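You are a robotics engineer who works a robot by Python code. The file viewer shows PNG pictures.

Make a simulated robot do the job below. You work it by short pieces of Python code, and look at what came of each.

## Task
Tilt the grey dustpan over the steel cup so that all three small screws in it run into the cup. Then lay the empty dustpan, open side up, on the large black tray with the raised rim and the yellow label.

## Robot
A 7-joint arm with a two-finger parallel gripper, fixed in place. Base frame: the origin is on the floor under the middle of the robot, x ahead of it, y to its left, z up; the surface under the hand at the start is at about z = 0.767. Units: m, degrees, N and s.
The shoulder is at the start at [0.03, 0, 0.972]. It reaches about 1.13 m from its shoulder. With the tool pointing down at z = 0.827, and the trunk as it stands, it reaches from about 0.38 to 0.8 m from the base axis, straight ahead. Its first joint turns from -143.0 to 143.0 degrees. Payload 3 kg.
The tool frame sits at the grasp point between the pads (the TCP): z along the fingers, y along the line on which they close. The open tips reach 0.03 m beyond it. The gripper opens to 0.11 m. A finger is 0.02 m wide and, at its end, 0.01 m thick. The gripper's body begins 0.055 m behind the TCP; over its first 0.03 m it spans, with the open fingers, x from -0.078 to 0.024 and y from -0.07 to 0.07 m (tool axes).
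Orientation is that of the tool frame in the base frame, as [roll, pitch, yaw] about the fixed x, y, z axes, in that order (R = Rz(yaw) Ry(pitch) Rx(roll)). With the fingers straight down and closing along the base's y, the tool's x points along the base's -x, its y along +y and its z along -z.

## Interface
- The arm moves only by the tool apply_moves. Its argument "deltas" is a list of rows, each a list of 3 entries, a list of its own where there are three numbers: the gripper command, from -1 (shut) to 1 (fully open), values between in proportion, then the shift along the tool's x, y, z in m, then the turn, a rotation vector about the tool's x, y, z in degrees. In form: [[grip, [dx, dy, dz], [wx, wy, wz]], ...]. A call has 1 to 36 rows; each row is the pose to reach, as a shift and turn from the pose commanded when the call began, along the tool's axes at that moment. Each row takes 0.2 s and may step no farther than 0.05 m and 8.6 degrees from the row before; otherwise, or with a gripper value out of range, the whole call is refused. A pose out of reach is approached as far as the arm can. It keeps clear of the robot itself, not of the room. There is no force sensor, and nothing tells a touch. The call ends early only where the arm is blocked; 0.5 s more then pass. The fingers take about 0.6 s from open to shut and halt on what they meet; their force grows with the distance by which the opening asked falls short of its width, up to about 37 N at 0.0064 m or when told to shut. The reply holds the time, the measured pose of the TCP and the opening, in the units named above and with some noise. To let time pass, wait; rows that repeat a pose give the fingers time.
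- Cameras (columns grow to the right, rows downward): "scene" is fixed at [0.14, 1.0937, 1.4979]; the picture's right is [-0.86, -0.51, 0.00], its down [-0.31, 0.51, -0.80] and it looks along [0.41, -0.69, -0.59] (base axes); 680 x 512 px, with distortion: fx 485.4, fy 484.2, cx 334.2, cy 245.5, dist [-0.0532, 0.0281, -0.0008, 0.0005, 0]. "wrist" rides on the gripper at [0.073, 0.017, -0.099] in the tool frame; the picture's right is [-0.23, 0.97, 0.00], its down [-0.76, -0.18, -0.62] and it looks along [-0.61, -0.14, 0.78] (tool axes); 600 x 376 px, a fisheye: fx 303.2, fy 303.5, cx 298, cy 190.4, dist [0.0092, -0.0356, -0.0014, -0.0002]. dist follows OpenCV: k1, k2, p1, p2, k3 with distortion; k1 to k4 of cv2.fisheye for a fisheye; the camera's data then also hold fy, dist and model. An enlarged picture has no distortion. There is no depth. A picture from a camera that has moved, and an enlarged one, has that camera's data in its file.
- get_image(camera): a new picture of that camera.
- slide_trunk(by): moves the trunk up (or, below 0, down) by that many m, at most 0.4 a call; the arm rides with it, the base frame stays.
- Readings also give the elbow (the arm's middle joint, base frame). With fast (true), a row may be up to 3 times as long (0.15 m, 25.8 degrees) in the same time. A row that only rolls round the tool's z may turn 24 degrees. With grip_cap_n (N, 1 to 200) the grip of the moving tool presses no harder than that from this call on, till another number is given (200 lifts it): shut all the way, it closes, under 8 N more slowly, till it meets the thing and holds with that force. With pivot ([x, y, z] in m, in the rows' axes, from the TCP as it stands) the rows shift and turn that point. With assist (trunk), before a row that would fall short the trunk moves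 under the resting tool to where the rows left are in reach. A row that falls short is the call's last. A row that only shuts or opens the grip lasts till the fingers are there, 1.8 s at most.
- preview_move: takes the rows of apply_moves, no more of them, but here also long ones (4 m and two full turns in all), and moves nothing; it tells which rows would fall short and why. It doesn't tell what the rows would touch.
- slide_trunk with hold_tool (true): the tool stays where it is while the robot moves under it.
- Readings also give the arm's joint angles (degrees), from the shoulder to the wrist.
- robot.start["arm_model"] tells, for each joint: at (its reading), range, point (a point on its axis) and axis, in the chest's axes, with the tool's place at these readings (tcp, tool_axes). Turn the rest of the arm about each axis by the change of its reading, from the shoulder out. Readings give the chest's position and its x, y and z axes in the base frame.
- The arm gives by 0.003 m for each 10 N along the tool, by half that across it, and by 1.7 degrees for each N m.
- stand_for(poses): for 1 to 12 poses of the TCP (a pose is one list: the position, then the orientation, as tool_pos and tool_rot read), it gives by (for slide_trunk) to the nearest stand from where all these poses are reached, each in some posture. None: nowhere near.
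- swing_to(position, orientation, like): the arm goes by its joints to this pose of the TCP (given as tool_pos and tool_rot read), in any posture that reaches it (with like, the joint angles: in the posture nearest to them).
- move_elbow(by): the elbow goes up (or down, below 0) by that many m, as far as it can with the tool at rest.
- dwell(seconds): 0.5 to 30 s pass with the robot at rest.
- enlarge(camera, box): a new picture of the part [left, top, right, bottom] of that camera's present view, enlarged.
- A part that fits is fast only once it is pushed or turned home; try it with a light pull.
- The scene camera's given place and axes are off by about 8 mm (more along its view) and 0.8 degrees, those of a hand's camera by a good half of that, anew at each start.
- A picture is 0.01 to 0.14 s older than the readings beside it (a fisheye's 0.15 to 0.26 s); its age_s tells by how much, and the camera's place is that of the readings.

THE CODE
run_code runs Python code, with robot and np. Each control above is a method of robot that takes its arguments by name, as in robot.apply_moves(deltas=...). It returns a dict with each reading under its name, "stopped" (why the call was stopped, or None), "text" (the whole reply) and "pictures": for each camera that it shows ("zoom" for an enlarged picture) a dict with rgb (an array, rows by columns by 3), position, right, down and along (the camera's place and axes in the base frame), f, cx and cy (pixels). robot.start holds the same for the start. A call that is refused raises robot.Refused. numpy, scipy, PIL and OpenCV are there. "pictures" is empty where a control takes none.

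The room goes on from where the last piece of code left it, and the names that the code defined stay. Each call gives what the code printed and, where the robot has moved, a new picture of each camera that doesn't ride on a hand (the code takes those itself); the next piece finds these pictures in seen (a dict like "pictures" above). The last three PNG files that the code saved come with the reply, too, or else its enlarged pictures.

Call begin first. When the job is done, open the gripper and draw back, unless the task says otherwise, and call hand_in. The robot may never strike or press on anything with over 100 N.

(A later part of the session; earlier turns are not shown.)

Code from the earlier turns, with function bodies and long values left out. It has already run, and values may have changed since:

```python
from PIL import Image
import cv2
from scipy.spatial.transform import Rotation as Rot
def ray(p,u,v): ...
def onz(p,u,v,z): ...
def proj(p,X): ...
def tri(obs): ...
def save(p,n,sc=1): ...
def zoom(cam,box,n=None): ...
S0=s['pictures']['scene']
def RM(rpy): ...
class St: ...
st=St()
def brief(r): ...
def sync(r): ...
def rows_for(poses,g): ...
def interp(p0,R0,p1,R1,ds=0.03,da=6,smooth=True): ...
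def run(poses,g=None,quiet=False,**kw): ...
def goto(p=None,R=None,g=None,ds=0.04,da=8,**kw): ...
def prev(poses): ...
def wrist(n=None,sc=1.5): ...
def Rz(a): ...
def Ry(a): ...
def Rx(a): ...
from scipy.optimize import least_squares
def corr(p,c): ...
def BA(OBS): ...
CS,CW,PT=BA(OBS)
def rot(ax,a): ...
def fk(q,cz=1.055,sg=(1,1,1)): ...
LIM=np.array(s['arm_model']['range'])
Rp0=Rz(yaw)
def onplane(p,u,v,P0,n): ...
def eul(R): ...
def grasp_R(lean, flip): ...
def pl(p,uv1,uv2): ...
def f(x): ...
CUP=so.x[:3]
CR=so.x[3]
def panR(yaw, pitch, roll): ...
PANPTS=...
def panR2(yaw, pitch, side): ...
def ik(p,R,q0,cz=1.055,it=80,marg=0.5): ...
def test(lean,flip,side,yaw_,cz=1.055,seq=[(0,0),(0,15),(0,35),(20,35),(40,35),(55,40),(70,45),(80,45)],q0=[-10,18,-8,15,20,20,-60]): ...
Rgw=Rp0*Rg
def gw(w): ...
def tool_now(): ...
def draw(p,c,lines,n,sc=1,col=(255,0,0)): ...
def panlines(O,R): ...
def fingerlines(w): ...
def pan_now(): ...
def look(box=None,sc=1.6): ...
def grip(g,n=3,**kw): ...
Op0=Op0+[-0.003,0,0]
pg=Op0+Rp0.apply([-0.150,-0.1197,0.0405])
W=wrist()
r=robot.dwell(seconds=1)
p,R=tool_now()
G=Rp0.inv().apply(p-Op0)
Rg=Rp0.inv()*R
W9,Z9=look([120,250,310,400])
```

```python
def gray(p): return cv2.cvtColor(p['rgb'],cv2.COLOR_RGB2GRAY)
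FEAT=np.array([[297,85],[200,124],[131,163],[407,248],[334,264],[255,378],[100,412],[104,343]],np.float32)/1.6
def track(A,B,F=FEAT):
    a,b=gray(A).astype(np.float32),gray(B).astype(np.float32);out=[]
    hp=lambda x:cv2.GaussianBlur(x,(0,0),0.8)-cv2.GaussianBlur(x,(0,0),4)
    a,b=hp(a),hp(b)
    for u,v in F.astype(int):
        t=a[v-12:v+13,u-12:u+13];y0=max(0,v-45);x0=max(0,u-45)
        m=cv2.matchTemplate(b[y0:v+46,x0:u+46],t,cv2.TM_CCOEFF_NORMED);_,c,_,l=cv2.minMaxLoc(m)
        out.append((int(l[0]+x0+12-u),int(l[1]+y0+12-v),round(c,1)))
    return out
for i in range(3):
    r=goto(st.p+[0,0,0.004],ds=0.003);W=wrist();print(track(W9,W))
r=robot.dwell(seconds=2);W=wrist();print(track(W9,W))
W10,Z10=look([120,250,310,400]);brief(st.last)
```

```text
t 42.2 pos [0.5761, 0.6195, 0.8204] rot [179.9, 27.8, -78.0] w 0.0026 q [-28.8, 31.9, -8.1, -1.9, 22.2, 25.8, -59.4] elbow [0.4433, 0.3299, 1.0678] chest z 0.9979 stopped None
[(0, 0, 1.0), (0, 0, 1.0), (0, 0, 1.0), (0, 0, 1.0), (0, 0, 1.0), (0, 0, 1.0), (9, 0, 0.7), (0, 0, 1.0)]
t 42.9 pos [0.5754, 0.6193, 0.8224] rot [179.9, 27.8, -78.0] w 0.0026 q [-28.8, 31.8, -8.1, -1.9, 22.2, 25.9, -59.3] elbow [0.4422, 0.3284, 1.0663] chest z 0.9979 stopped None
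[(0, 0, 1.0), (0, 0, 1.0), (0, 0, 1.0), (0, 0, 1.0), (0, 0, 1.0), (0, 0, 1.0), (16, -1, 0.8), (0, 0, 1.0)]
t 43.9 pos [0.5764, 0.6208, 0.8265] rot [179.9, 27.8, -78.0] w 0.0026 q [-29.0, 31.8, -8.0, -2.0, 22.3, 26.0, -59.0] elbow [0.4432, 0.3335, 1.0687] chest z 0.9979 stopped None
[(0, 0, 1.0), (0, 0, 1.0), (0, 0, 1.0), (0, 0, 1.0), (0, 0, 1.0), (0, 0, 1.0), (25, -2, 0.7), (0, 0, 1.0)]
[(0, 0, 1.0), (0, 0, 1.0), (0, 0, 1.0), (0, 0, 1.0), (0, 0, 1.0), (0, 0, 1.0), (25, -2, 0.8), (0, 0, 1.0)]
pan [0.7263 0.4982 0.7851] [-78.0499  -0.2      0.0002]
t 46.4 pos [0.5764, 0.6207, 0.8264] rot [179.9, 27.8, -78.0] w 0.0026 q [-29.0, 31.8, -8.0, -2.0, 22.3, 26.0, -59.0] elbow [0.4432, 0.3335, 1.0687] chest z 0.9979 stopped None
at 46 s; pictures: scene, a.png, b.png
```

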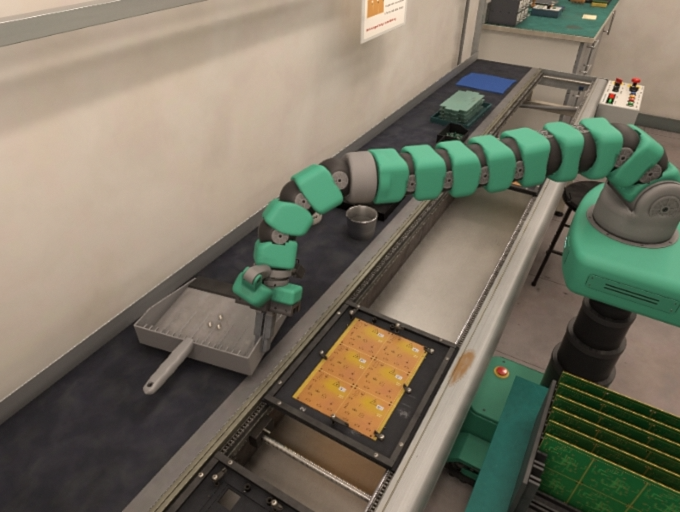

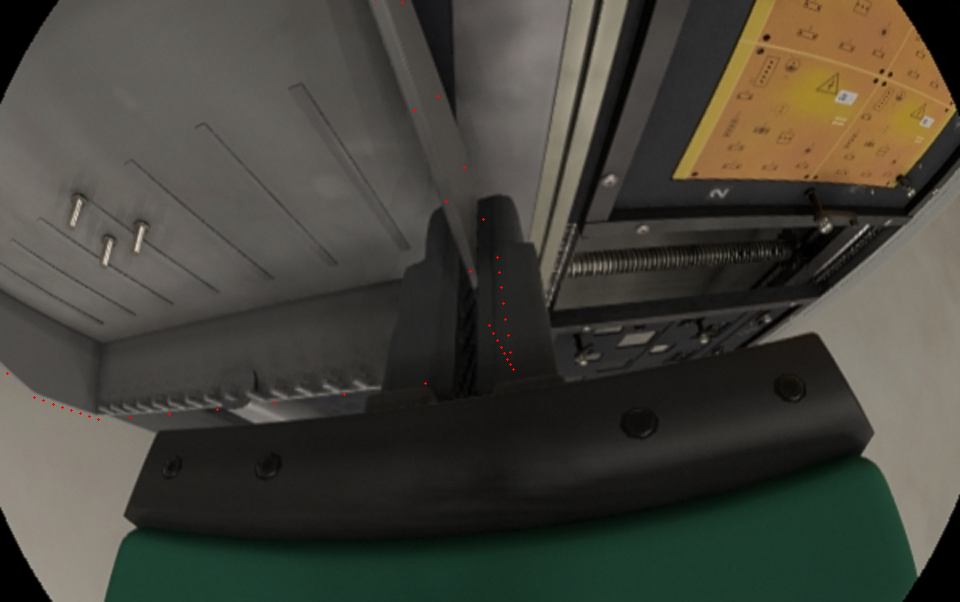

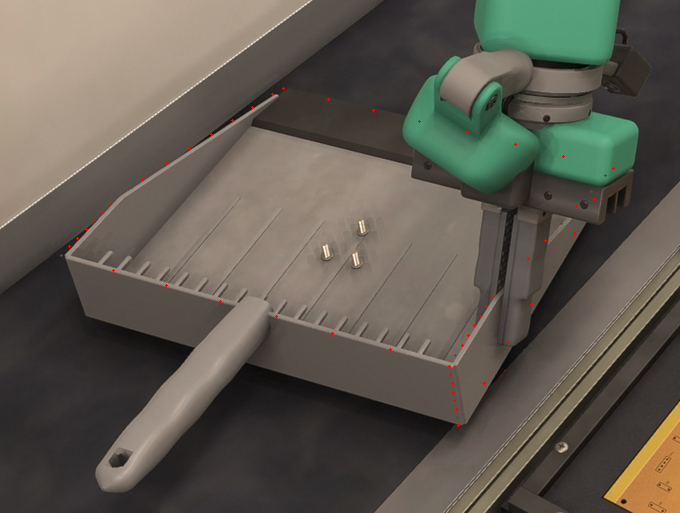

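```python
Op00=Op0-[-0.003,0,0]
MP={n:Rp0.inv().apply(PT[n]-Op00) for n in ['btL','btR','bbR','tipL','tipR','lipL','lipR','hole','s1','s2','s3']}
MP['bbL']=np.array([-0.214,0.120,0.001])
def fitpan(obs,O,Rp):
    def f(x):
        R=Rot.from_rotvec(x[3:])*Rp;r=[]
        for p,n,u,v in obs: r+=list(proj(p,O+x[:3]+R.apply(MP[n]))[0]-[u,v])
        return np.r_[r,x[:3]/0.005,x[3:]/0.05]
    so=least_squares(f,np.zeros(6));print('res',so.fun[:-6].round(1),'d',so.x[:3],np.degrees(so.x[3:]))
    return O+so.x[:3],Rot.from_rotvec(so.x[3:])*Rp
zs=corr(Z10,CS);ww=corr(W10,CW)
O,Rp=pan_now()
O,Rp=fitpan([(zs,'btL',66,256),(zs,'btR',455,366),(zs,'bbR',463,424),(zs,'bbL',86,316),(zs,'tipL',276,96),(zs,'hole',119,459),(zs,'s1',362,230),(zs,'s2',326,255),(zs,'s3',356,263),(ww,'btL',99/1.6,412/1.6),(ww,'s1',80/1.6,200/1.6),(ww,'s2',109/1.6,241/1.6),(ww,'s3',142/1.6,227/1.6)],O,Rp)
p,R=tool_now();G=Rp.inv().apply(p-O);Rg=Rp.inv()*R;print(G,eul(Rg))
AIM=np.array([-0.015,-0.121,0.004])
th=np.radians(np.arange(0,360,2));RIM=CUP+np.c_[np.cos(th),np.sin(th),0*th]*(CR+0.001)
gx,gy=np.meshgrid(np.linspace(-0.12,0,121),np.linspace(-0.1225,0.0,124));UND=np.c_[gx.ravel(),gy.ravel(),0*gx.ravel()]
def clear(O,Rp):
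    P=O+Rp.apply(UND);rr=np.linalg.norm(P[:,:2]-CUP[:2],axis=1);m=rr>CR-0.004
    return (P[m,2]-CUP[2]).min()
def pour_pose(yaw_,pitch,roll,cl=0.007,off=(0,0,0)):
    Rp=panR(yaw_,pitch,roll);O=CUP-Rp.apply(AIM);O=O+[0,0,cl-clear(O,Rp)]+np.array(off)
    return O,Rp
def tool_of(O,Rp): return O+Rp.apply(G),Rp*Rg
for cz in (1.0,0.92):
  for yaw_ in (-80,-90):
    qq=st.last['joint angles'];print(cz,yaw_)
    for pitch,roll in [(0,0),(0,10),(0,20),(4,30),(10,30),(20,30),(30,30),(45,30),(60,30),(75,30),(80,30)]:
        O,Rp=pour_pose(yaw_,pitch,roll);e,qq,_=ik(*tool_of(O,Rp),qq,cz);pts=fk(qq,cz)[2]
        print('  ',pitch,roll,round(e,1),qq.round(0),'aim z',(O+Rp.apply(AIM))[2].round(3),'maxx',(O+Rp.apply(PANPTS))[:,0].max().round(3),'wrist',pts[-2].round(2))
```

```text
res [-0.6  0.7 -0.7 -1.3  0.7 -1.8  0.6 -1.6 -0.5 -1.7 -0.8  1.1  0.2  1.5
 -0.1  0.8 -0.2  0.9 -0.9  2.1  0.2 -1.   1.  -0.4  0.8 -0.8] d [ 0.0005 -0.002  -0.0003] [-0.4039  0.2823  0.2367]
[-0.153  -0.1209  0.0423] [-179.69263071744533, 28.336534743147748, 0.004215032554491126]
1.0 -80
   0 0 0.0 [ 31.  16. -36.  12.  74.  22. -98.] aim z 0.837 maxx 0.859 wrist [0.61 0.2  1.05]
   0 10 0.0 [  21.   13.  -36.   18.   95.   20. -121.] aim z 0.838 maxx 0.856 wrist [0.57 0.19 1.04]
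   0 20 0.0 [  11.   11.  -35.   23.  114.   19. -142.] aim z 0.838 maxx 0.846 wrist [0.54 0.19 1.03]
   4 30 0.0 [   4.   11.  -35.   28.  136.   21. -163.] aim z 0.835 maxx 0.831 wrist [0.51 0.17 1.02]
   10 30 0.0 [   5.   11.  -35.   28.  138.   23. -165.] aim z 0.831 maxx 0.833 wrist [0.51 0.15 1.02]
   20 30 0.0 [   9.   12.  -33.   29.  139.   26. -168.] aim z 0.826 maxx 0.836 wrist [0.52 0.12 1.01]
   30 30 0.0 [  13.   12.  -31.   29.  138.   30. -168.] aim z 0.83 maxx 0.839 wrist [0.52 0.09 1.01]
   45 30 0.0 [  20.   14.  -29.   29.  136.   34. -168.] aim z 0.835 maxx 0.843 wrist [0.53 0.04 1.  ]
   60 30 0.0 [  27.   16.  -27.   28.  134.   38. -167.] aim z 0.84 maxx 0.846 wrist [0.54 0.   0.97]
   75 30 0.0 [  26.   19.  -15.   27.  116.   38. -171.] aim z 0.844 maxx 0.847 wrist [ 0.54 -0.02  0.94]
   80 30 0.0 [  23.   21.  -10.   26.  109.   38. -171.] aim z 0.846 maxx 0.847 wrist [ 0.54 -0.03  0.92]
1.0 -90
   0 0 0.0 [ 31.  17. -36.  11.  72.  21. -88.] aim z 0.837 maxx 0.86 wrist [0.62 0.2  1.05]
   0 10 0.1 [  21.   13.  -36.   17.   94.   18. -111.] aim z 0.838 maxx 0.857 wrist [0.58 0.2  1.04]
   0 20 0.0 [  11.   12.  -36.   22.  114.   16. -132.] aim z 0.838 maxx 0.847 wrist [0.55 0.2  1.03]
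   4 30 0.0 [   2.   11.  -36.   27.  139.   18. -155.] aim z 0.835 maxx 0.83 wrist [0.51 0.19 1.02]
   10 30 0.0 [   3.   11.  -35.   28.  144.   20. -159.] aim z 0.831 maxx 0.83 wrist [0.51 0.17 1.02]
   20 30 0.0 [   5.   12.  -34.   29.  149.   24. -162.] aim z 0.826 maxx 0.83 wrist [0.51 0.14 1.01]
   30 30 0.0 [   7.   12.  -32.   30.  150.   28. -164.] aim z 0.83 maxx 0.83 wrist [0.51 0.1  1.01]
   45 30 0.0 [  12.   13.  -30.   31.  151.   34. -165.] aim z 0.835 maxx 0.83 wrist [0.51 0.06 1.  ]
   60 30 0.1 [  18.   15.  -27.   31.  148.   38. -167.] aim z 0.84 maxx 0.83 wrist [0.51 0.02 0.97]
   75 30 13.6 [  22.   18.  -16.   30.  126.   38. -172.] aim z 0.844 maxx 0.83 wrist [ 0.52 -0.01  0.95]
   80 30 18.3 [  22.   19.  -12.   29.  119.   38. -172.] aim z 0.846 maxx 0.83 wrist [ 0.52 -0.02  0.93]
0.92 -80
   0 0 0.0 [ 35.  13. -36.  10.  77.  26. -93.] aim z 0.837 maxx 0.859 wrist [0.61 0.2  1.05]
   0 10 0.0 [  24.    9.  -36.   17.   94.   23. -115.] aim z 0.838 maxx 0.856 wrist [0.57 0.19 1.04]
   0 20 0.0 [  13.    8.  -35.   22.  108.   22. -133.] aim z 0.838 maxx 0.846 wrist [0.54 0.19 1.03]
   4 30 0.0 [   5.    7.  -35.   27.  127.   22. -152.] aim z 0.835 maxx 0.831 wrist [0.51 0.17 1.02]
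   10 30 0.0 [   7.    8.  -34.   28.  129.   24. -155.] aim z 0.831 maxx 0.833 wrist [0.51 0.15 1.02]
   20 30 0.0 [  10.    8.  -32.   28.  132.   27. -158.] aim z 0.826 maxx 0.836 wrist [0.52 0.12 1.01]
   30 30 0.1 [  13.    9.  -30.   29.  132.   30. -159.] aim z 0.83 maxx 0.839 wrist [0.52 0.09 1.01]
   45 30 0.0 [  19.   10.  -27.   29.  132.   34. -160.] aim z 0.835 maxx 0.843 wrist [0.53 0.04 1.  ]
   60 30 0.0 [  24.   12.  -25.   29.  132.   38. -159.] aim z 0.84 maxx 0.846 wrist [0.54 0.   0.97]
   75 30 0.0 [  23.   16.  -13.   28.  115.   38. -164.] aim z 0.844 maxx 0.847 wrist [ 0.54 -0.02  0.94]
   80 30 0.0 [  21.   17.   -8.   28.  110.   38. -165.] aim z 0.846 maxx 0.847 wrist [ 0.54 -0.03  0.92]
0.92 -90
   0 0 0.0 [ 35.  14. -36.  10.  75.  24. -83.] aim z 0.837 maxx 0.86 wrist [0.62 0.2  1.05]
   0 10 0.0 [  24.   10.  -36.   16.   92.   21. -104.] aim z 0.838 maxx 0.857 wrist [0.58 0.2  1.04]
   0 20 0.0 [  13.    8.  -35.   21.  107.   19. -122.] aim z 0.838 maxx 0.847 wrist [0.55 0.2  1.03]
   4 30 0.0 [   3.    8.  -35.   26.  128.   19. -143.] aim z 0.835 maxx 0.83 wrist [0.51 0.19 1.02]
   10 30 0.0 [   4.    8.  -35.   27.  134.   21. -147.] aim z 0.831 maxx 0.83 wrist [0.51 0.17 1.02]
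   20 30 0.0 [   5.    8.  -33.   29.  140.   24. -153.] aim z 0.826 maxx 0.83 wrist [0.51 0.14 1.01]
   30 30 0.0 [   7.    8.  -31.   30.  142.   28. -155.] aim z 0.83 maxx 0.83 wrist [0.51 0.1  1.01]
   45 30 0.0 [  12.    9.  -28.   31.  144.   33. -158.] aim z 0.835 maxx 0.83 wrist [0.51 0.06 1.  ]
   60 30 0.0 [  16.   11.  -25.   32.  144.   38. -159.] aim z 0.84 maxx 0.83 wrist [0.51 0.02 0.97]
   75 30 0.0 [  18.   14.  -12.   31.  124.   38. -170.] aim z 0.844 maxx 0.83 wrist [ 0.51 -0.01  0.94]
   80 30 1.2 [  18.   15.   -8.   31.  118.   38. -172.] aim z 0.846 maxx 0.83 wrist [ 0.51 -0.02  0.92]
at 46 s; pictures: none, as the robot has not moved
```

```python
def ik3(p,R,q0,cz,q3):
    global LIM
    L0=LIM.copy();LIM=LIM.copy();LIM[2]=[q3-0.5,q3+0.5];q=np.array(q0,float);q[2]=q3
    o=ik(p,R,q,cz,it=40);LIM=L0;return o
for cz in (0.90,1.0):
  for pitch,roll in [(0,10),(4,30),(30,30),(60,30),(80,30)]:
    O,Rp=pour_pose(-82,pitch,roll);out=[]
    for q3 in (-20,-10,0,10,20):
        e,q,_=ik3(*tool_of(O,Rp),[-10,14,0,25,80,20,-110],cz,q3);out.append(str(q.round(0).astype(int)) if e<1 else '--')
    print(cz,pitch,roll,' '.join(out))
```

```text
0.9 0 10 [   4   12  -20   20   71   20 -116] [  -6   13  -10   21   56   17 -114] [ -16   13    0   22   38   16 -109] [ -26   13   10   21   17   15 -100] [-37  12  20  20  -4  15 -91]
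0.9 4 30 [  -4    9  -20   28  109   17 -159] [ -10   10  -10   28   99   13 -164] [ -16   10    0   28   87    9 -166] [ -22   10   10   28   66    5 -159] [ -28    9   20   27   12    3 -117]
0.9 30 30 [   8    9  -20   29  120   26 -164] [   3   10  -10   29  108   23 -170] -- -- [ -14   10   20   28   65   11 -167]
0.9 60 30 [  20   12  -20   29  126   37 -161] [  16   13  -10   29  111   33 -167] [  10   13    0   29   98   29 -170] [   4   13   10   29   85   26 -170] [  -2   13   20   28   72   22 -168]
0.9 80 30 -- -- [  16   16    0   29  100   36 -167] [   9   16   10   28   88   33 -167] [   2   16   20   27   76   30 -165]
1.0 0 10 [   2   15  -20   22   78   16 -127] [  -7   16  -10   23   65   14 -127] [ -16   16    0   23   48   12 -122] [ -25   16   10   22   27   11 -113] [ -35   15   20   21    5   11 -102]
1.0 4 30 -- -- -- -- --
1.0 30 30 -- -- -- -- --
1.0 60 30 -- -- -- -- --
1.0 80 30 -- -- -- -- --
at 46 s; pictures: none, as the robot has not moved
```

```python
for cz,yaw_,rl in [(0.85,-90,28),(0.85,-85,25),(0.80,-90,28)]:
  for pitch,roll in [(0,10),(4,rl),(4,38),(30,rl),(60,rl),(80,rl)]:
    O,Rp=pour_pose(yaw_,pitch,roll);out=[]
    for q3 in (-20,-10,0,10,20):
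        e,q,_=ik3(*tool_of(O,Rp),[-10,14,0,25,80,20,-110],cz,q3);out.append(str(q.round(0).astype(int)) if e<1 else '--')
    print(cz,yaw_,pitch,roll,' '.join(out))
```

```text
0.85 -90 0 10 [   6   11  -20   19   67   20 -102] [  -6   12  -10   20   51   18 -100] [-17  12   0  20  33  16 -94] [-28  12  10  20  12  16 -86] [-39  11  20  19  -8  16 -78]
0.85 -90 4 28 [  -3    8  -20   26   98   15 -138] [ -11    9  -10   26   85   12 -140] [ -18    9    0   27   67    8 -136] [ -25    9   10   26   33    5 -115] [-33   8  20  26 -21   5 -74]
0.85 -90 4 38 [  -9    7  -20   29  121   14 -162] -- -- -- [ -31    8   20   29   49   -2 -150]
0.85 -90 30 28 [   6    7  -20   29  120   24 -152] [   1    8  -10   29  109   21 -158] [  -5    8    0   29   97   17 -162] [ -11    9   10   28   83   13 -162] [ -17    8   20   28   64    9 -155]
0.85 -90 60 28 [  17    9  -20   31  133   36 -154] [  13   10  -10   30  118   32 -161] [   9   10    0   30  105   28 -166] [   3   11   10   30   92   24 -168] [  -2   11   20   29   79   20 -167]
0.85 -90 80 28 -- -- [  15   13    0   31  107   35 -166] [   9   13   10   30   95   31 -168] [   4   13   20   29   82   27 -168]
0.85 -85 0 10 [   6   11  -20   19   68   21 -107] [  -6   12  -10   20   52   19 -105] [ -16   12    0   21   34   17 -100] [-27  12  10  20  14  17 -92] [-39  11  20  19  -7  17 -83]
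0.85 -85 4 25 [  -1    8  -20   25   93   17 -137] [  -9    9  -10   26   78   14 -137] [ -16    9    0   26   59   10 -131] [ -24    9   10   26   30    8 -115] [-32   8  20  25  -8   8 -90]
0.85 -85 4 38 [  -8    7  -20   29  119   16 -165] -- -- -- [ -29    7   20   29   57    0 -163]
0.85 -85 30 25 [  10    8  -20   27  112   26 -149] [   4    9  -10   27   99   22 -153] [  -3    9    0   27   86   19 -154] [ -10    9   10   27   70   15 -151] [ -17    9   20   26   48   12 -141]
0.85 -85 60 25 [  22   10  -20   28  125   36 -150] [  16   11  -10   28  110   33 -156] [  10   11    0   28   96   29 -159] [   4   12   10   28   83   25 -159] [  -3   11   20   27   69   22 -155]
0.85 -85 80 25 -- -- [  16   14    0   28  101   35 -159] [   9   14   10   28   88   32 -159] [   2   14   20   27   75   29 -157]
0.8 -90 0 10 [  8  10 -20  17  65  22 -96] [ -5  11 -10  19  48  20 -94] [-17  11   0  19  30  19 -89] [-29  11  10  18  10  18 -82] [-42  10  20  17 -10  19 -75]
0.8 -90 4 28 [  -1    6  -20   25   90   16 -128] [ -10    7  -10   25   74   13 -128] [ -18    8    0   25   52    9 -119] [-26   8  10  25  18   7 -99] [-35   7  20  24 -22   8 -71]
0.8 -90 4 38 [  -7    6  -20   28  109   14 -150] [ -14    6  -10   28  100   10 -157] [ -20    7    0   28   89    6 -160] [ -26    7   10   28   56    2 -141] [-33   6  20  28 -67   3 -32]
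0.8 -90 30 28 [   8    6  -20   27  116   24 -144] [   2    7  -10   28  103   21 -149] [  -5    7    0   28   90   16 -151] [ -12    7   10   27   74   13 -149] [ -19    7   20   27   50    9 -138]
0.8 -90 60 28 [  18    7  -20   30  132   35 -147] [  13    8  -10   30  117   31 -154] [   8    9    0   30  104   27 -159] [   3    9   10   29   91   23 -161] [  -3    9   20   29   77   19 -159]
0.8 -90 80 28 -- [  18   10  -10   31  124   38 -154] [  14   11    0   31  109   34 -160] [   9   11   10   30   96   30 -162] [   3   11   20   29   83   26 -162]
at 46 s; pictures: none, as the robot has not moved
```

```python
def pan_cmd():
    Rp=st.R*Rg.inv();return st.p-Rp.apply(G),Rp
def pan_path(O1,R1,ds=0.012,da=2,ref=AIM,start=None):
    O0,R0=pan_cmd() if start is None else start
    return [tool_of(a-R.apply(ref),R) for a,R in interp(O0+R0.apply(ref),R0,np.array(O1)+R1.apply(ref),R1,ds,da)]
P=pan_path([0.712,0.30,0.80],panR(-87,-2,0))
r=prev(P)
if 'every row is in reach' in r['text']:
    run(P);W=wrist();print(track(W10,W))
    r=robot.slide_trunk(by=-0.17,hold_tool=True);st.last=r;brief(r)
    W11,Z11=look();print(track(W10,W11))
```

```text
every row is in reach
t 51.1 pos [0.5824, 0.4495, 0.8382] rot [-179.7, 26.3, -87.3] w 0.0026 q [-11.4, 20.7, -15.7, 14.5, 48.2, 16.2, -81.6] elbow [0.4295, 0.2365, 1.1954] chest z 0.9979 stopped None
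[(0, 0, 1.0), (0, 0, 1.0), (0, 0, 1.0), (0, 0, 1.0), (0, 0, 0.9), (0, 0, 1.0), (0, 0, 0.9), (0, 0, 1.0)]
t 55.4 pos [0.582, 0.4493, 0.8389] rot [-179.8, 26.3, -87.4] w 0.0026 q [-10.4, 18.9, -16.1, 14.1, 47.9, 18.3, -78.0] elbow [0.4211, 0.2307, 1.1812] chest z 0.9415 stopped None
pan [0.7099 0.3006 0.8018] [-87.3532  -2.0365  -0.0962]
[(0, 0, 1.0), (0, 0, 1.0), (0, 0, 1.0), (0, 0, 1.0), (0, 0, 1.0), (0, 0, 1.0), (0, 0, 0.9), (0, 0, 1.0)]
at 56 s; pictures: scene, a.png, b.png
```

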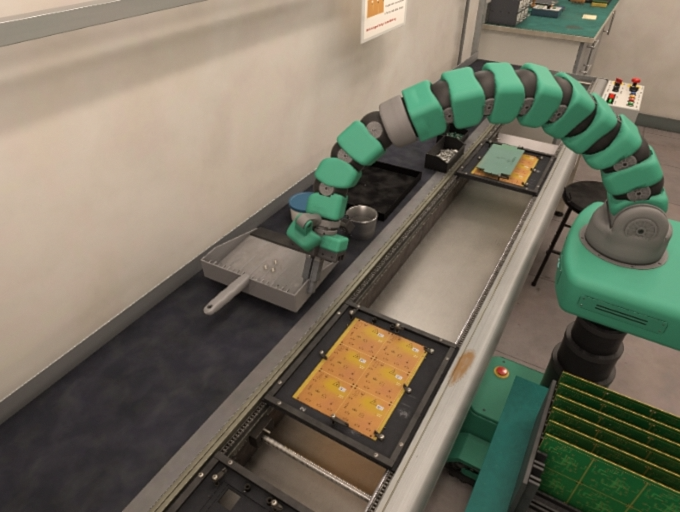

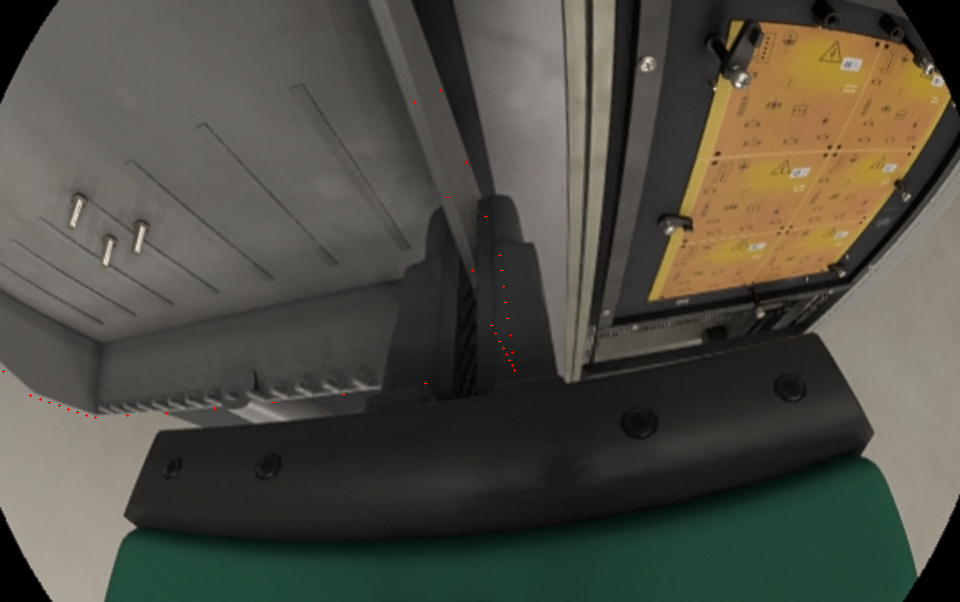

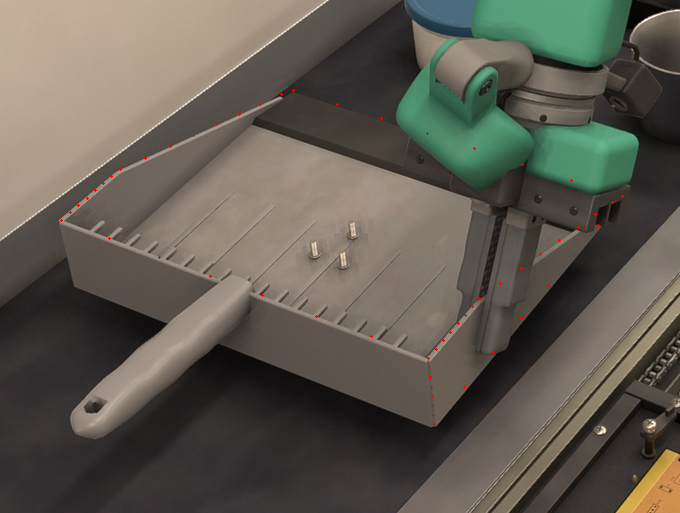

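```python
print(r['text']);print(st.last['text'])
```

```text
time_s: 55.4
tool_pos: [0.582, 0.4493, 0.8389]
tool_rot: [-179.8, 26.3, -87.4]
width: 0.0026
joint angles: [-10.4, 18.9, -16.1, 14.1, 47.9, 18.3, -78.0]
elbow: [0.4211, 0.2307, 1.1812]
out of reach, approached as far as the arm can: row 1
trunk travel left (down, up): [-0.236, 0.254]
chest position: [0.0011, 0.0004, 0.9415]
chest axes: [[1.0, 0.0, -0.0008], [0.0, 1.0, -0.0001], [0.0008, 0.0001, 1.0]]
time_s: 55.9
tool_pos: [0.582, 0.4493, 0.8388]
tool_rot: [-179.8, 26.3, -87.4]
width: 0.0026
joint angles: [-10.4, 18.9, -16.1, 14.1, 47.9, 18.3, -78.0]
elbow: [0.4211, 0.2307, 1.1812]
trunk travel left (down, up): [-0.236, 0.254]
chest position: [0.0011, 0.0004, 0.9415]
chest axes: [[1.0, 0.0, -0.0008], [0.0, 1.0, -0.0001], [0.0008, 0.0001, 1.0]]
at 56 s; pictures: none, as the robot has not moved
```

```python
for i in range(3):
    r=robot.slide_trunk(by=-0.04,hold_tool=True);st.last=r;brief(r)
    if 'out of reach' in r['text']: print('short');break
W=wrist();print(track(W10,W))
seq=[(0,10),(4,28),(15,28),(30,28),(45,28),(60,28),(78,28)]
prev([tool_of(*pour_pose(-87,a,b)) for a,b in seq])
```

```text
t 57.3 pos [0.5802, 0.4493, 0.8363] rot [-179.8, 26.3, -87.4] w 0.0026 q [-7.6, 18.1, -17.9, 13.3, 48.9, 19.6, -75.4] elbow [0.41, 0.2253, 1.1656] chest z 0.9092 stopped None
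t 58.8 pos [0.5817, 0.4497, 0.8374] rot [-179.7, 26.4, -87.4] w 0.0026 q [-5.3, 17.2, -18.7, 12.1, 48.9, 21.4, -71.9] elbow [0.4027, 0.2189, 1.145] chest z 0.8667 stopped None
t 60.2 pos [0.5811, 0.4498, 0.841] rot [-179.7, 26.4, -87.2] w 0.0026 q [-4.6, 16.6, -18.4, 11.0, 47.7, 23.1, -68.7] elbow [0.4022, 0.2152, 1.1259] chest z 0.8287 stopped None
[(0, 0, 1.0), (0, 0, 1.0), (0, 0, 1.0), (0, 0, 1.0), (0, 0, 1.0), (0, 0, 1.0), (0, 0, 0.9), (0, 0, 1.0)]
every row is in reach
at 60 s; pictures: scene
```

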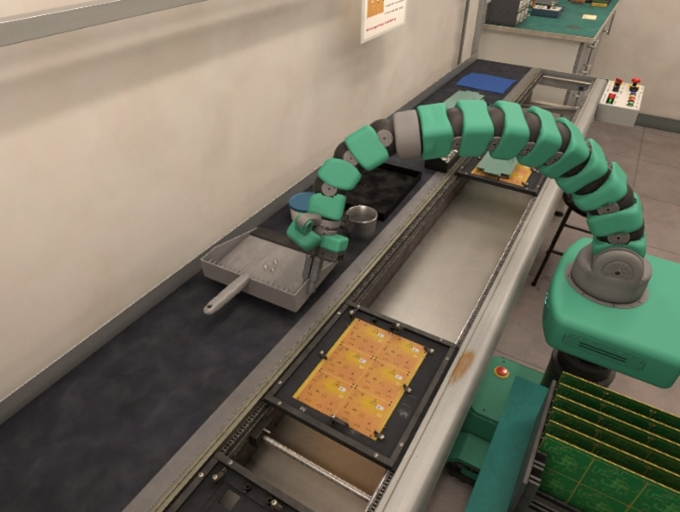

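```python
def bias():
    p,R=tool_now();return (p-st.p).round(4),(R*st.R.inv()).as_rotvec(degrees=True).round(2)
print(bias())
run(pan_path([0.712,0.29,0.855],panR(-87,-2,3)));print(bias())
O,Rp=pour_pose(-87,0,8,cl=0.02,off=(-0.018,0,0))
run(pan_path(O,Rp));print(bias())
W12,Z12=look();print(track(W10,W12))
```

```text
(array([-0.002 ,  0.0019,  0.0041]), array([ 0.06,  0.01, -0.2 ]))
t 61.9 pos [0.5793, 0.438, 0.8884] rot [-176.8, 26.2, -85.8] w 0.0026 q [-4.5, 14.8, -17.8, 11.3, 48.1, 23.9, -69.6] elbow [0.3771, 0.2079, 1.1634] chest z 0.8292 stopped None
(array([-0.0018,  0.0005,  0.0029]), array([-0.13,  0.4 , -0.19]))
t 65.8 pos [0.5854, 0.2945, 0.8892] rot [-170.8, 28.0, -83.1] w 0.0026 q [-4.5, 10.2, -11.3, 19.7, 51.7, 20.7, -98.4] elbow [0.3523, 0.1276, 1.2073] chest z 0.8291 stopped None
(array([-0.0024,  0.0018,  0.0008]), array([-0.05,  0.15, -0.31]))
pan [0.718  0.1475 0.8638] [-87.3119  -0.0473   7.8447]
[(0, 0, 1.0), (0, 0, 1.0), (0, 0, 1.0), (0, 0, 1.0), (0, 0, 1.0), (0, 0, 1.0), (0, 0, 0.9), (-1, 0, 1.0)]
at 66 s; pictures: scene, a.png, b.png
```

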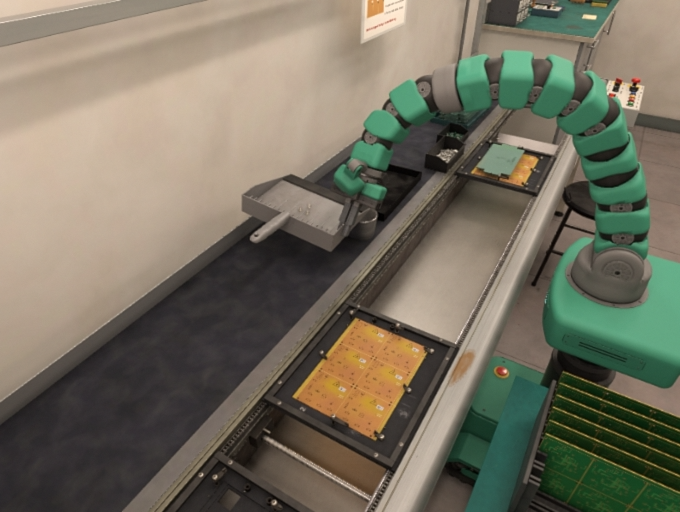

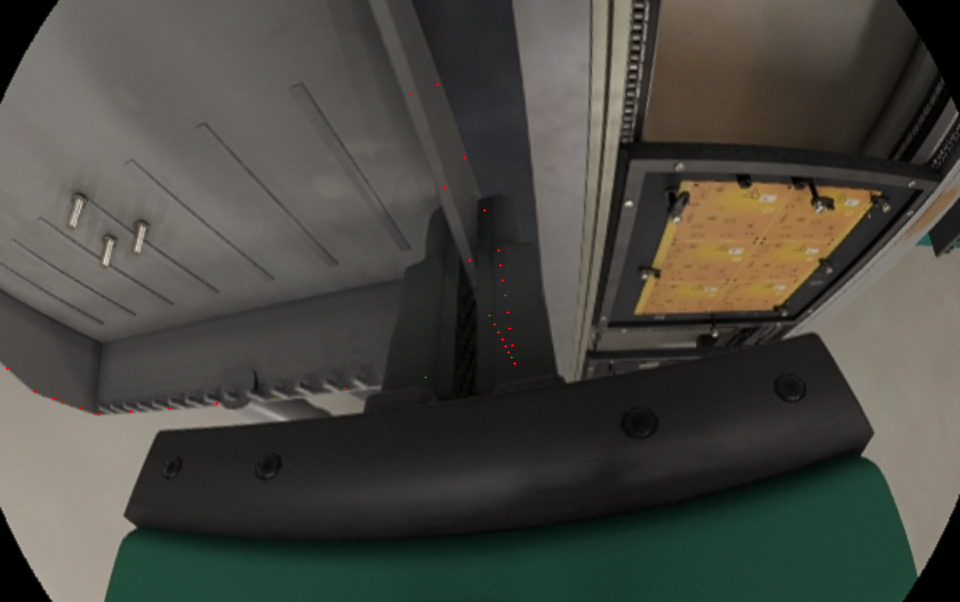

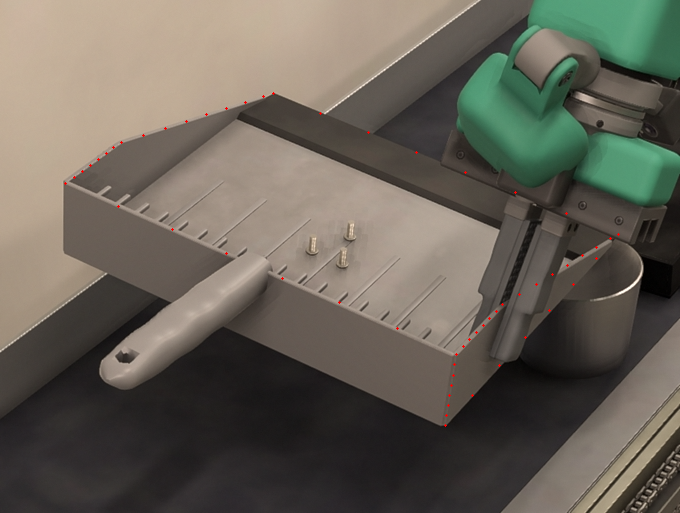

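```python
st.p=st.p+np.array([-0.002,0.0015,0.0015])
def montage(ims,n,cols=3):
    h,w_=ims[0].shape[:2];rows=-(-len(ims)//cols);M=np.zeros((rows*h,cols*w_,3),np.uint8)
    for i,a in enumerate(ims): M[i//cols*h:(i//cols+1)*h,i%cols*w_:(i%cols+1)*w_]=a
    Image.fromarray(M).save(n)
def lab(a,t):
    a=a.copy();cv2.putText(a,t,(5,20),0,0.6,(255,255,0),2);return a
SF=np.array([[78,210],[108,251],[141,237]],np.float32)/1.6
ims=[]
for roll in (13,16,18,20,22,24):
    f_=max(0,(20-roll)/12)
    run(pan_path(*pour_pose(-87,2,roll,cl=0.015,off=(-0.018*f_,0,0)),ds=0.004,da=0.8),quiet=True)
    st.last=robot.dwell(seconds=0.5);W=wrist();t=track(W12,W,SF);print(roll,t,st.last['joint angles'],bias())
    ims.append(lab(W['rgb'][0:280,0:400],str(roll)))
    if any(abs(a)+abs(b)>2 or c<0.7 for a,b,c in t): break
montage(ims,'c.png');W13,Z13=look()
```

```text
13 [(0, 0, 1.0), (0, 0, 1.0), (0, 0, 1.0)] [-7.3, 9.8, -8.8, 21.3, 53.1, 18.1, -105.5] (array([-0.    ,  0.0003, -0.0005]), array([ 0.11,  0.36, -0.36]))
16 [(0, 0, 0.9), (0, 0, 0.9), (0, 0, 0.9)] [-8.9, 9.6, -7.8, 22.1, 53.6, 16.6, -108.8] (array([-0.0004,  0.0012, -0.0013]), array([ 0.11,  0.37, -0.23]))
18 [(1, 0, 0.9), (1, 0, 0.9), (1, 0, 0.9)] [-10.0, 9.4, -7.0, 22.6, 53.8, 15.6, -111.1] (array([ 0.0005, -0.0001,  0.0004]), array([ 0.14,  0.25, -0.32]))
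20 [(33, -20, 0.4), (-19, -27, 0.3), (-23, -17, 0.3)] [-11.3, 9.2, -6.0, 23.1, 54.1, 14.5, -113.6] (array([-0.0006,  0.0008, -0.0009]), array([-0.01,  0.26, -0.31]))
pan [0.7325 0.1449 0.8801] [-87.3171   1.9994  19.7444]
at 75 s; pictures: scene, c.png, a.png, b.png
```

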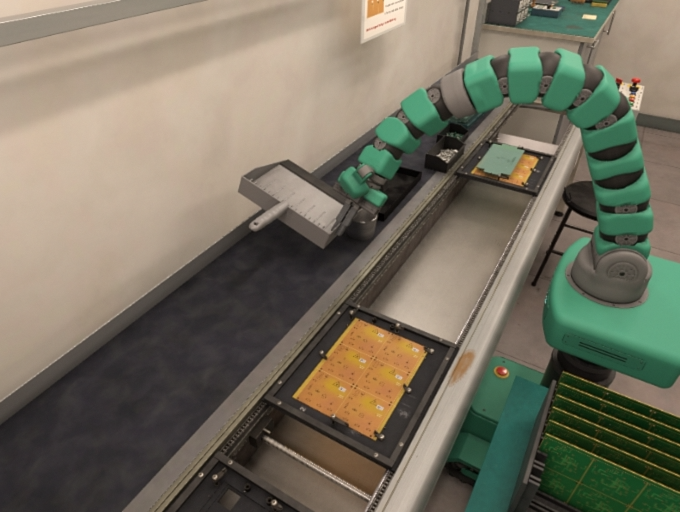

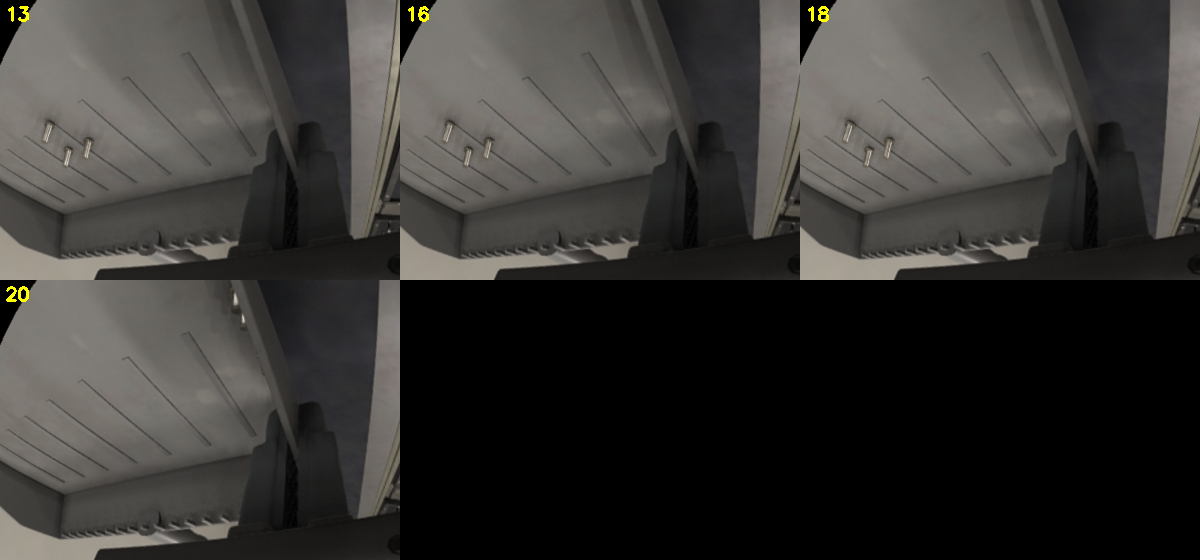

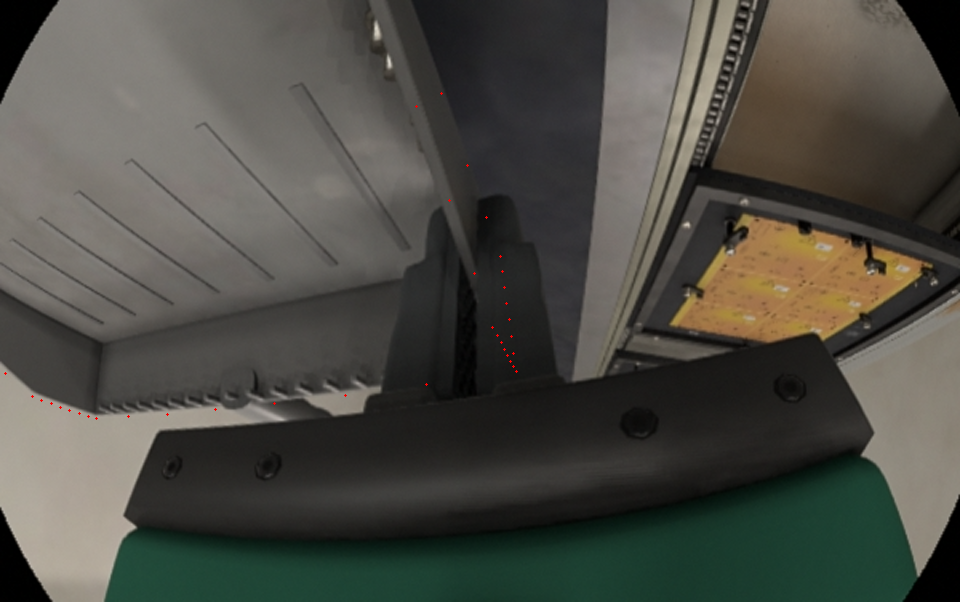

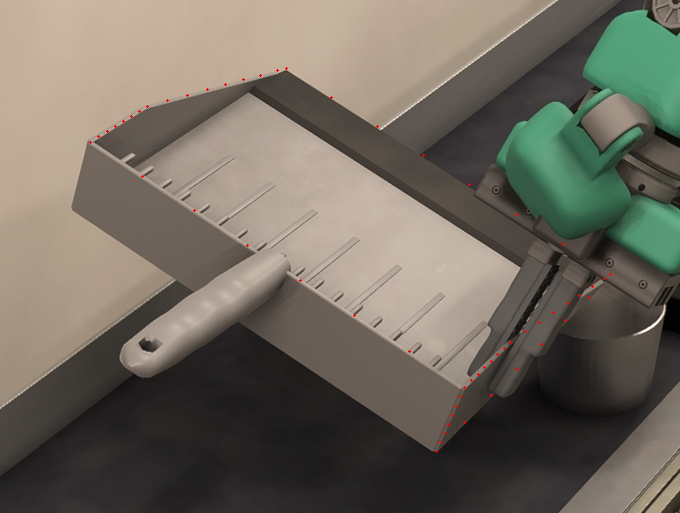

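```python
Zc=zoom('wrist',[190,0,310,120]);Image.fromarray((255*(Zc['rgb']/255.)**0.7).astype(np.uint8)).save('a.png')
O,Rp=pan_now()
for uv in [(377/1.6,35/1.6),(390/1.6,66/1.6),(420/1.6,140/1.6)]:
    print(Rp.inv().apply(onplane(corr(W13,CW),*uv,O+Rp.apply([0,0,0.008]),Rp.apply([0,0,1]))-O))
print('aim-cup',O+Rp.apply(AIM)-CUP)
Z=zoom('scene',[310,180,400,250]);draw(Z,CS,panlines(O,Rp)+[[x] for x in RIM[::6]],'b.png')
```

```text
[-0.095  -0.1142  0.008 ]
[-0.1039 -0.114   0.008 ]
[-0.1294 -0.1131  0.008 ]
aim-cup [-0.0016  0.0007  0.0172]
at 75 s; pictures: a.png, b.png
```

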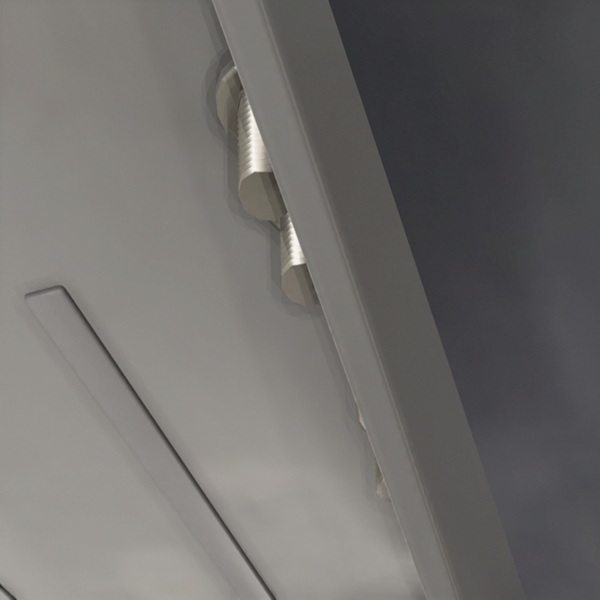

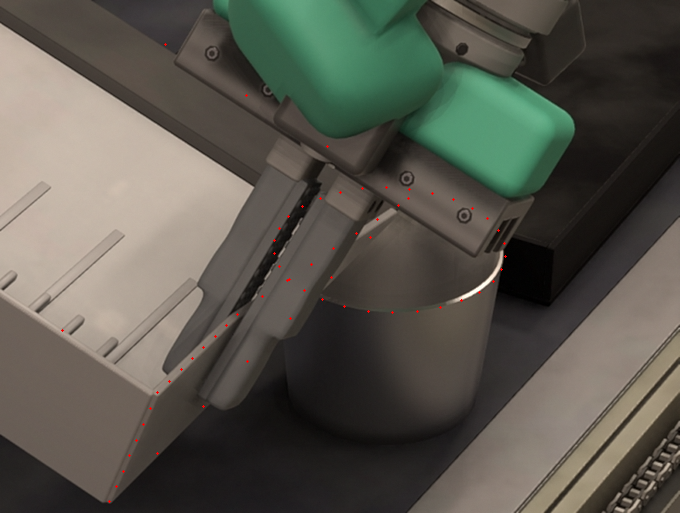

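```python
AIM=np.array([-0.018,-0.120,0.004])
def pour_to(p0,p1,r0,r1,step,cl0=0.007,cl1=0.007):
    n=max(1,int(np.ceil(max(abs(p1-p0),abs(r1-r0))/step)))
    return [tool_of(*pour_pose(-87,p0+(p1-p0)*i/n,r0+(r1-r0)*i/n,cl=cl0+(cl1-cl0)*i/n)) for i in range(1,n+1)]
run(pan_path(*pour_pose(-87,5,22,cl=0.012),ds=0.003,da=0.8),quiet=True)
run(pour_to(5,19,22,24,0.8,0.012,0.007))
st.last=robot.dwell(seconds=0.5);print(bias())
O,Rp=pan_now();print('aim-cup',O+Rp.apply(AIM)-CUP,'clear',clear(O,Rp))
Zc=zoom('wrist',[190,0,310,120]);Image.fromarray((255*(Zc['rgb']/255.)**0.7).astype(np.uint8)).save('a.png')
Z=zoom('scene',[310,180,400,250]);draw(Z,CS,panlines(O,Rp)+[[x] for x in RIM[::6]],'b.png');print(track(W10,wrist()))
```

```text
t 80.4 pos [0.5956, 0.2714, 0.9069] rot [-147.2, 44.3, -71.4] w 0.0026 q [-16.6, 8.3, 10.3, 25.9, 53.6, 11.4, -133.6] elbow [0.3505, 0.0093, 1.1998] chest z 0.8291 stopped None
(array([ 0.0001,  0.0006, -0.0004]), array([ 0.04,  0.03, -0.1 ]))
aim-cup [-0.0002  0.0006  0.0038] clear 0.00650551920623732
[(0, 0, 0.9), (0, 0, 0.9), (0, 0, 1.0), (0, 0, 1.0), (0, -1, 0.9), (0, 0, 1.0), (-1, 0, 0.9), (-1, 0, 1.0)]
at 81 s; pictures: scene, a.png, b.png
```

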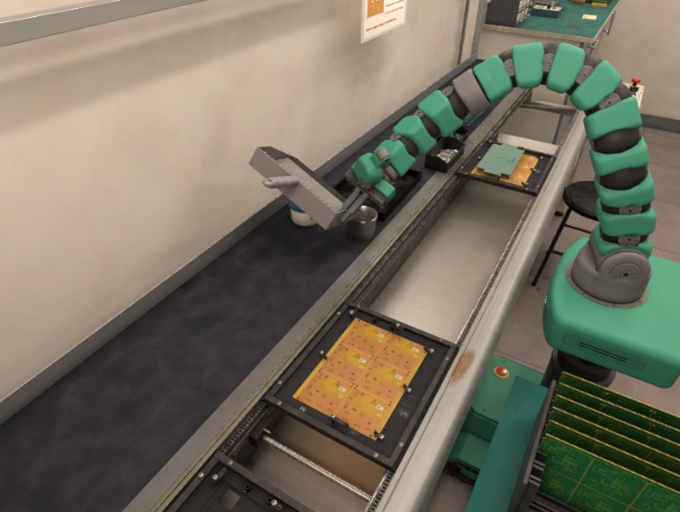

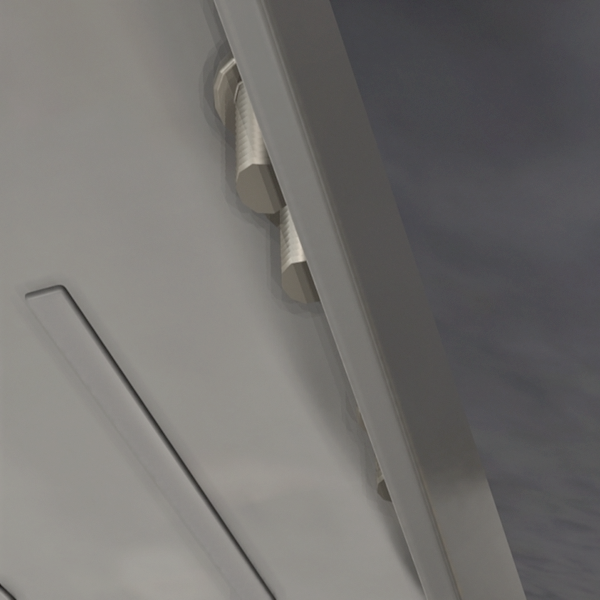

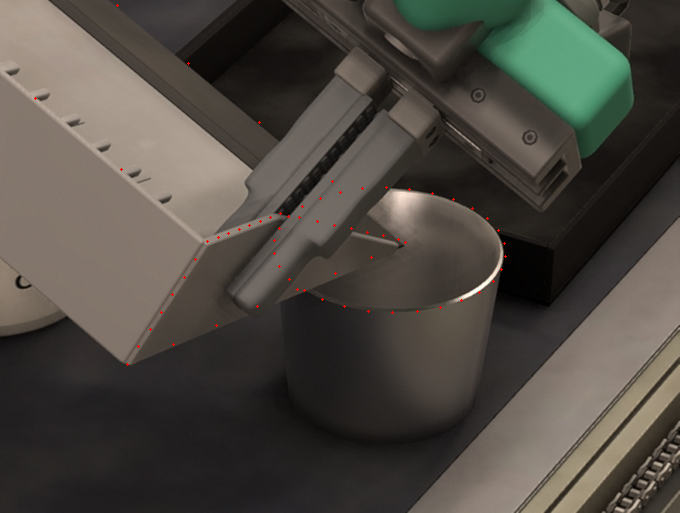

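```python
ims=[];ims2=[];cur=19
for pt in range(20,29):
    run(pour_to(cur,pt,24,24,0.35),quiet=True);cur=pt
    st.last=robot.dwell(seconds=0.8)
    a=zoom('wrist',[190,0,310,120])['rgb'];ims.append(lab(cv2.resize(a,(300,300)),str(pt)))
    b=zoom('scene',[335,198,390,240])['rgb'];ims2.append(lab(cv2.resize(b,(400,300)),str(pt)))
montage(ims,'a.png');montage(ims2,'b.png');brief(st.last);print(bias())
```

```text
t 96.5 pos [0.5969, 0.2573, 0.9271] rot [-143.5, 52.8, -68.8] w 0.0026 q [-15.9, 8.2, 15.7, 26.0, 52.5, 12.3, -137.2] elbow [0.3553, -0.034, 1.1855] chest z 0.8291 stopped None
(array([ 0.0004,  0.0002, -0.0006]), array([-0.  ,  0.13, -0.24]))
at 96 s; pictures: scene, a.png, b.png
```

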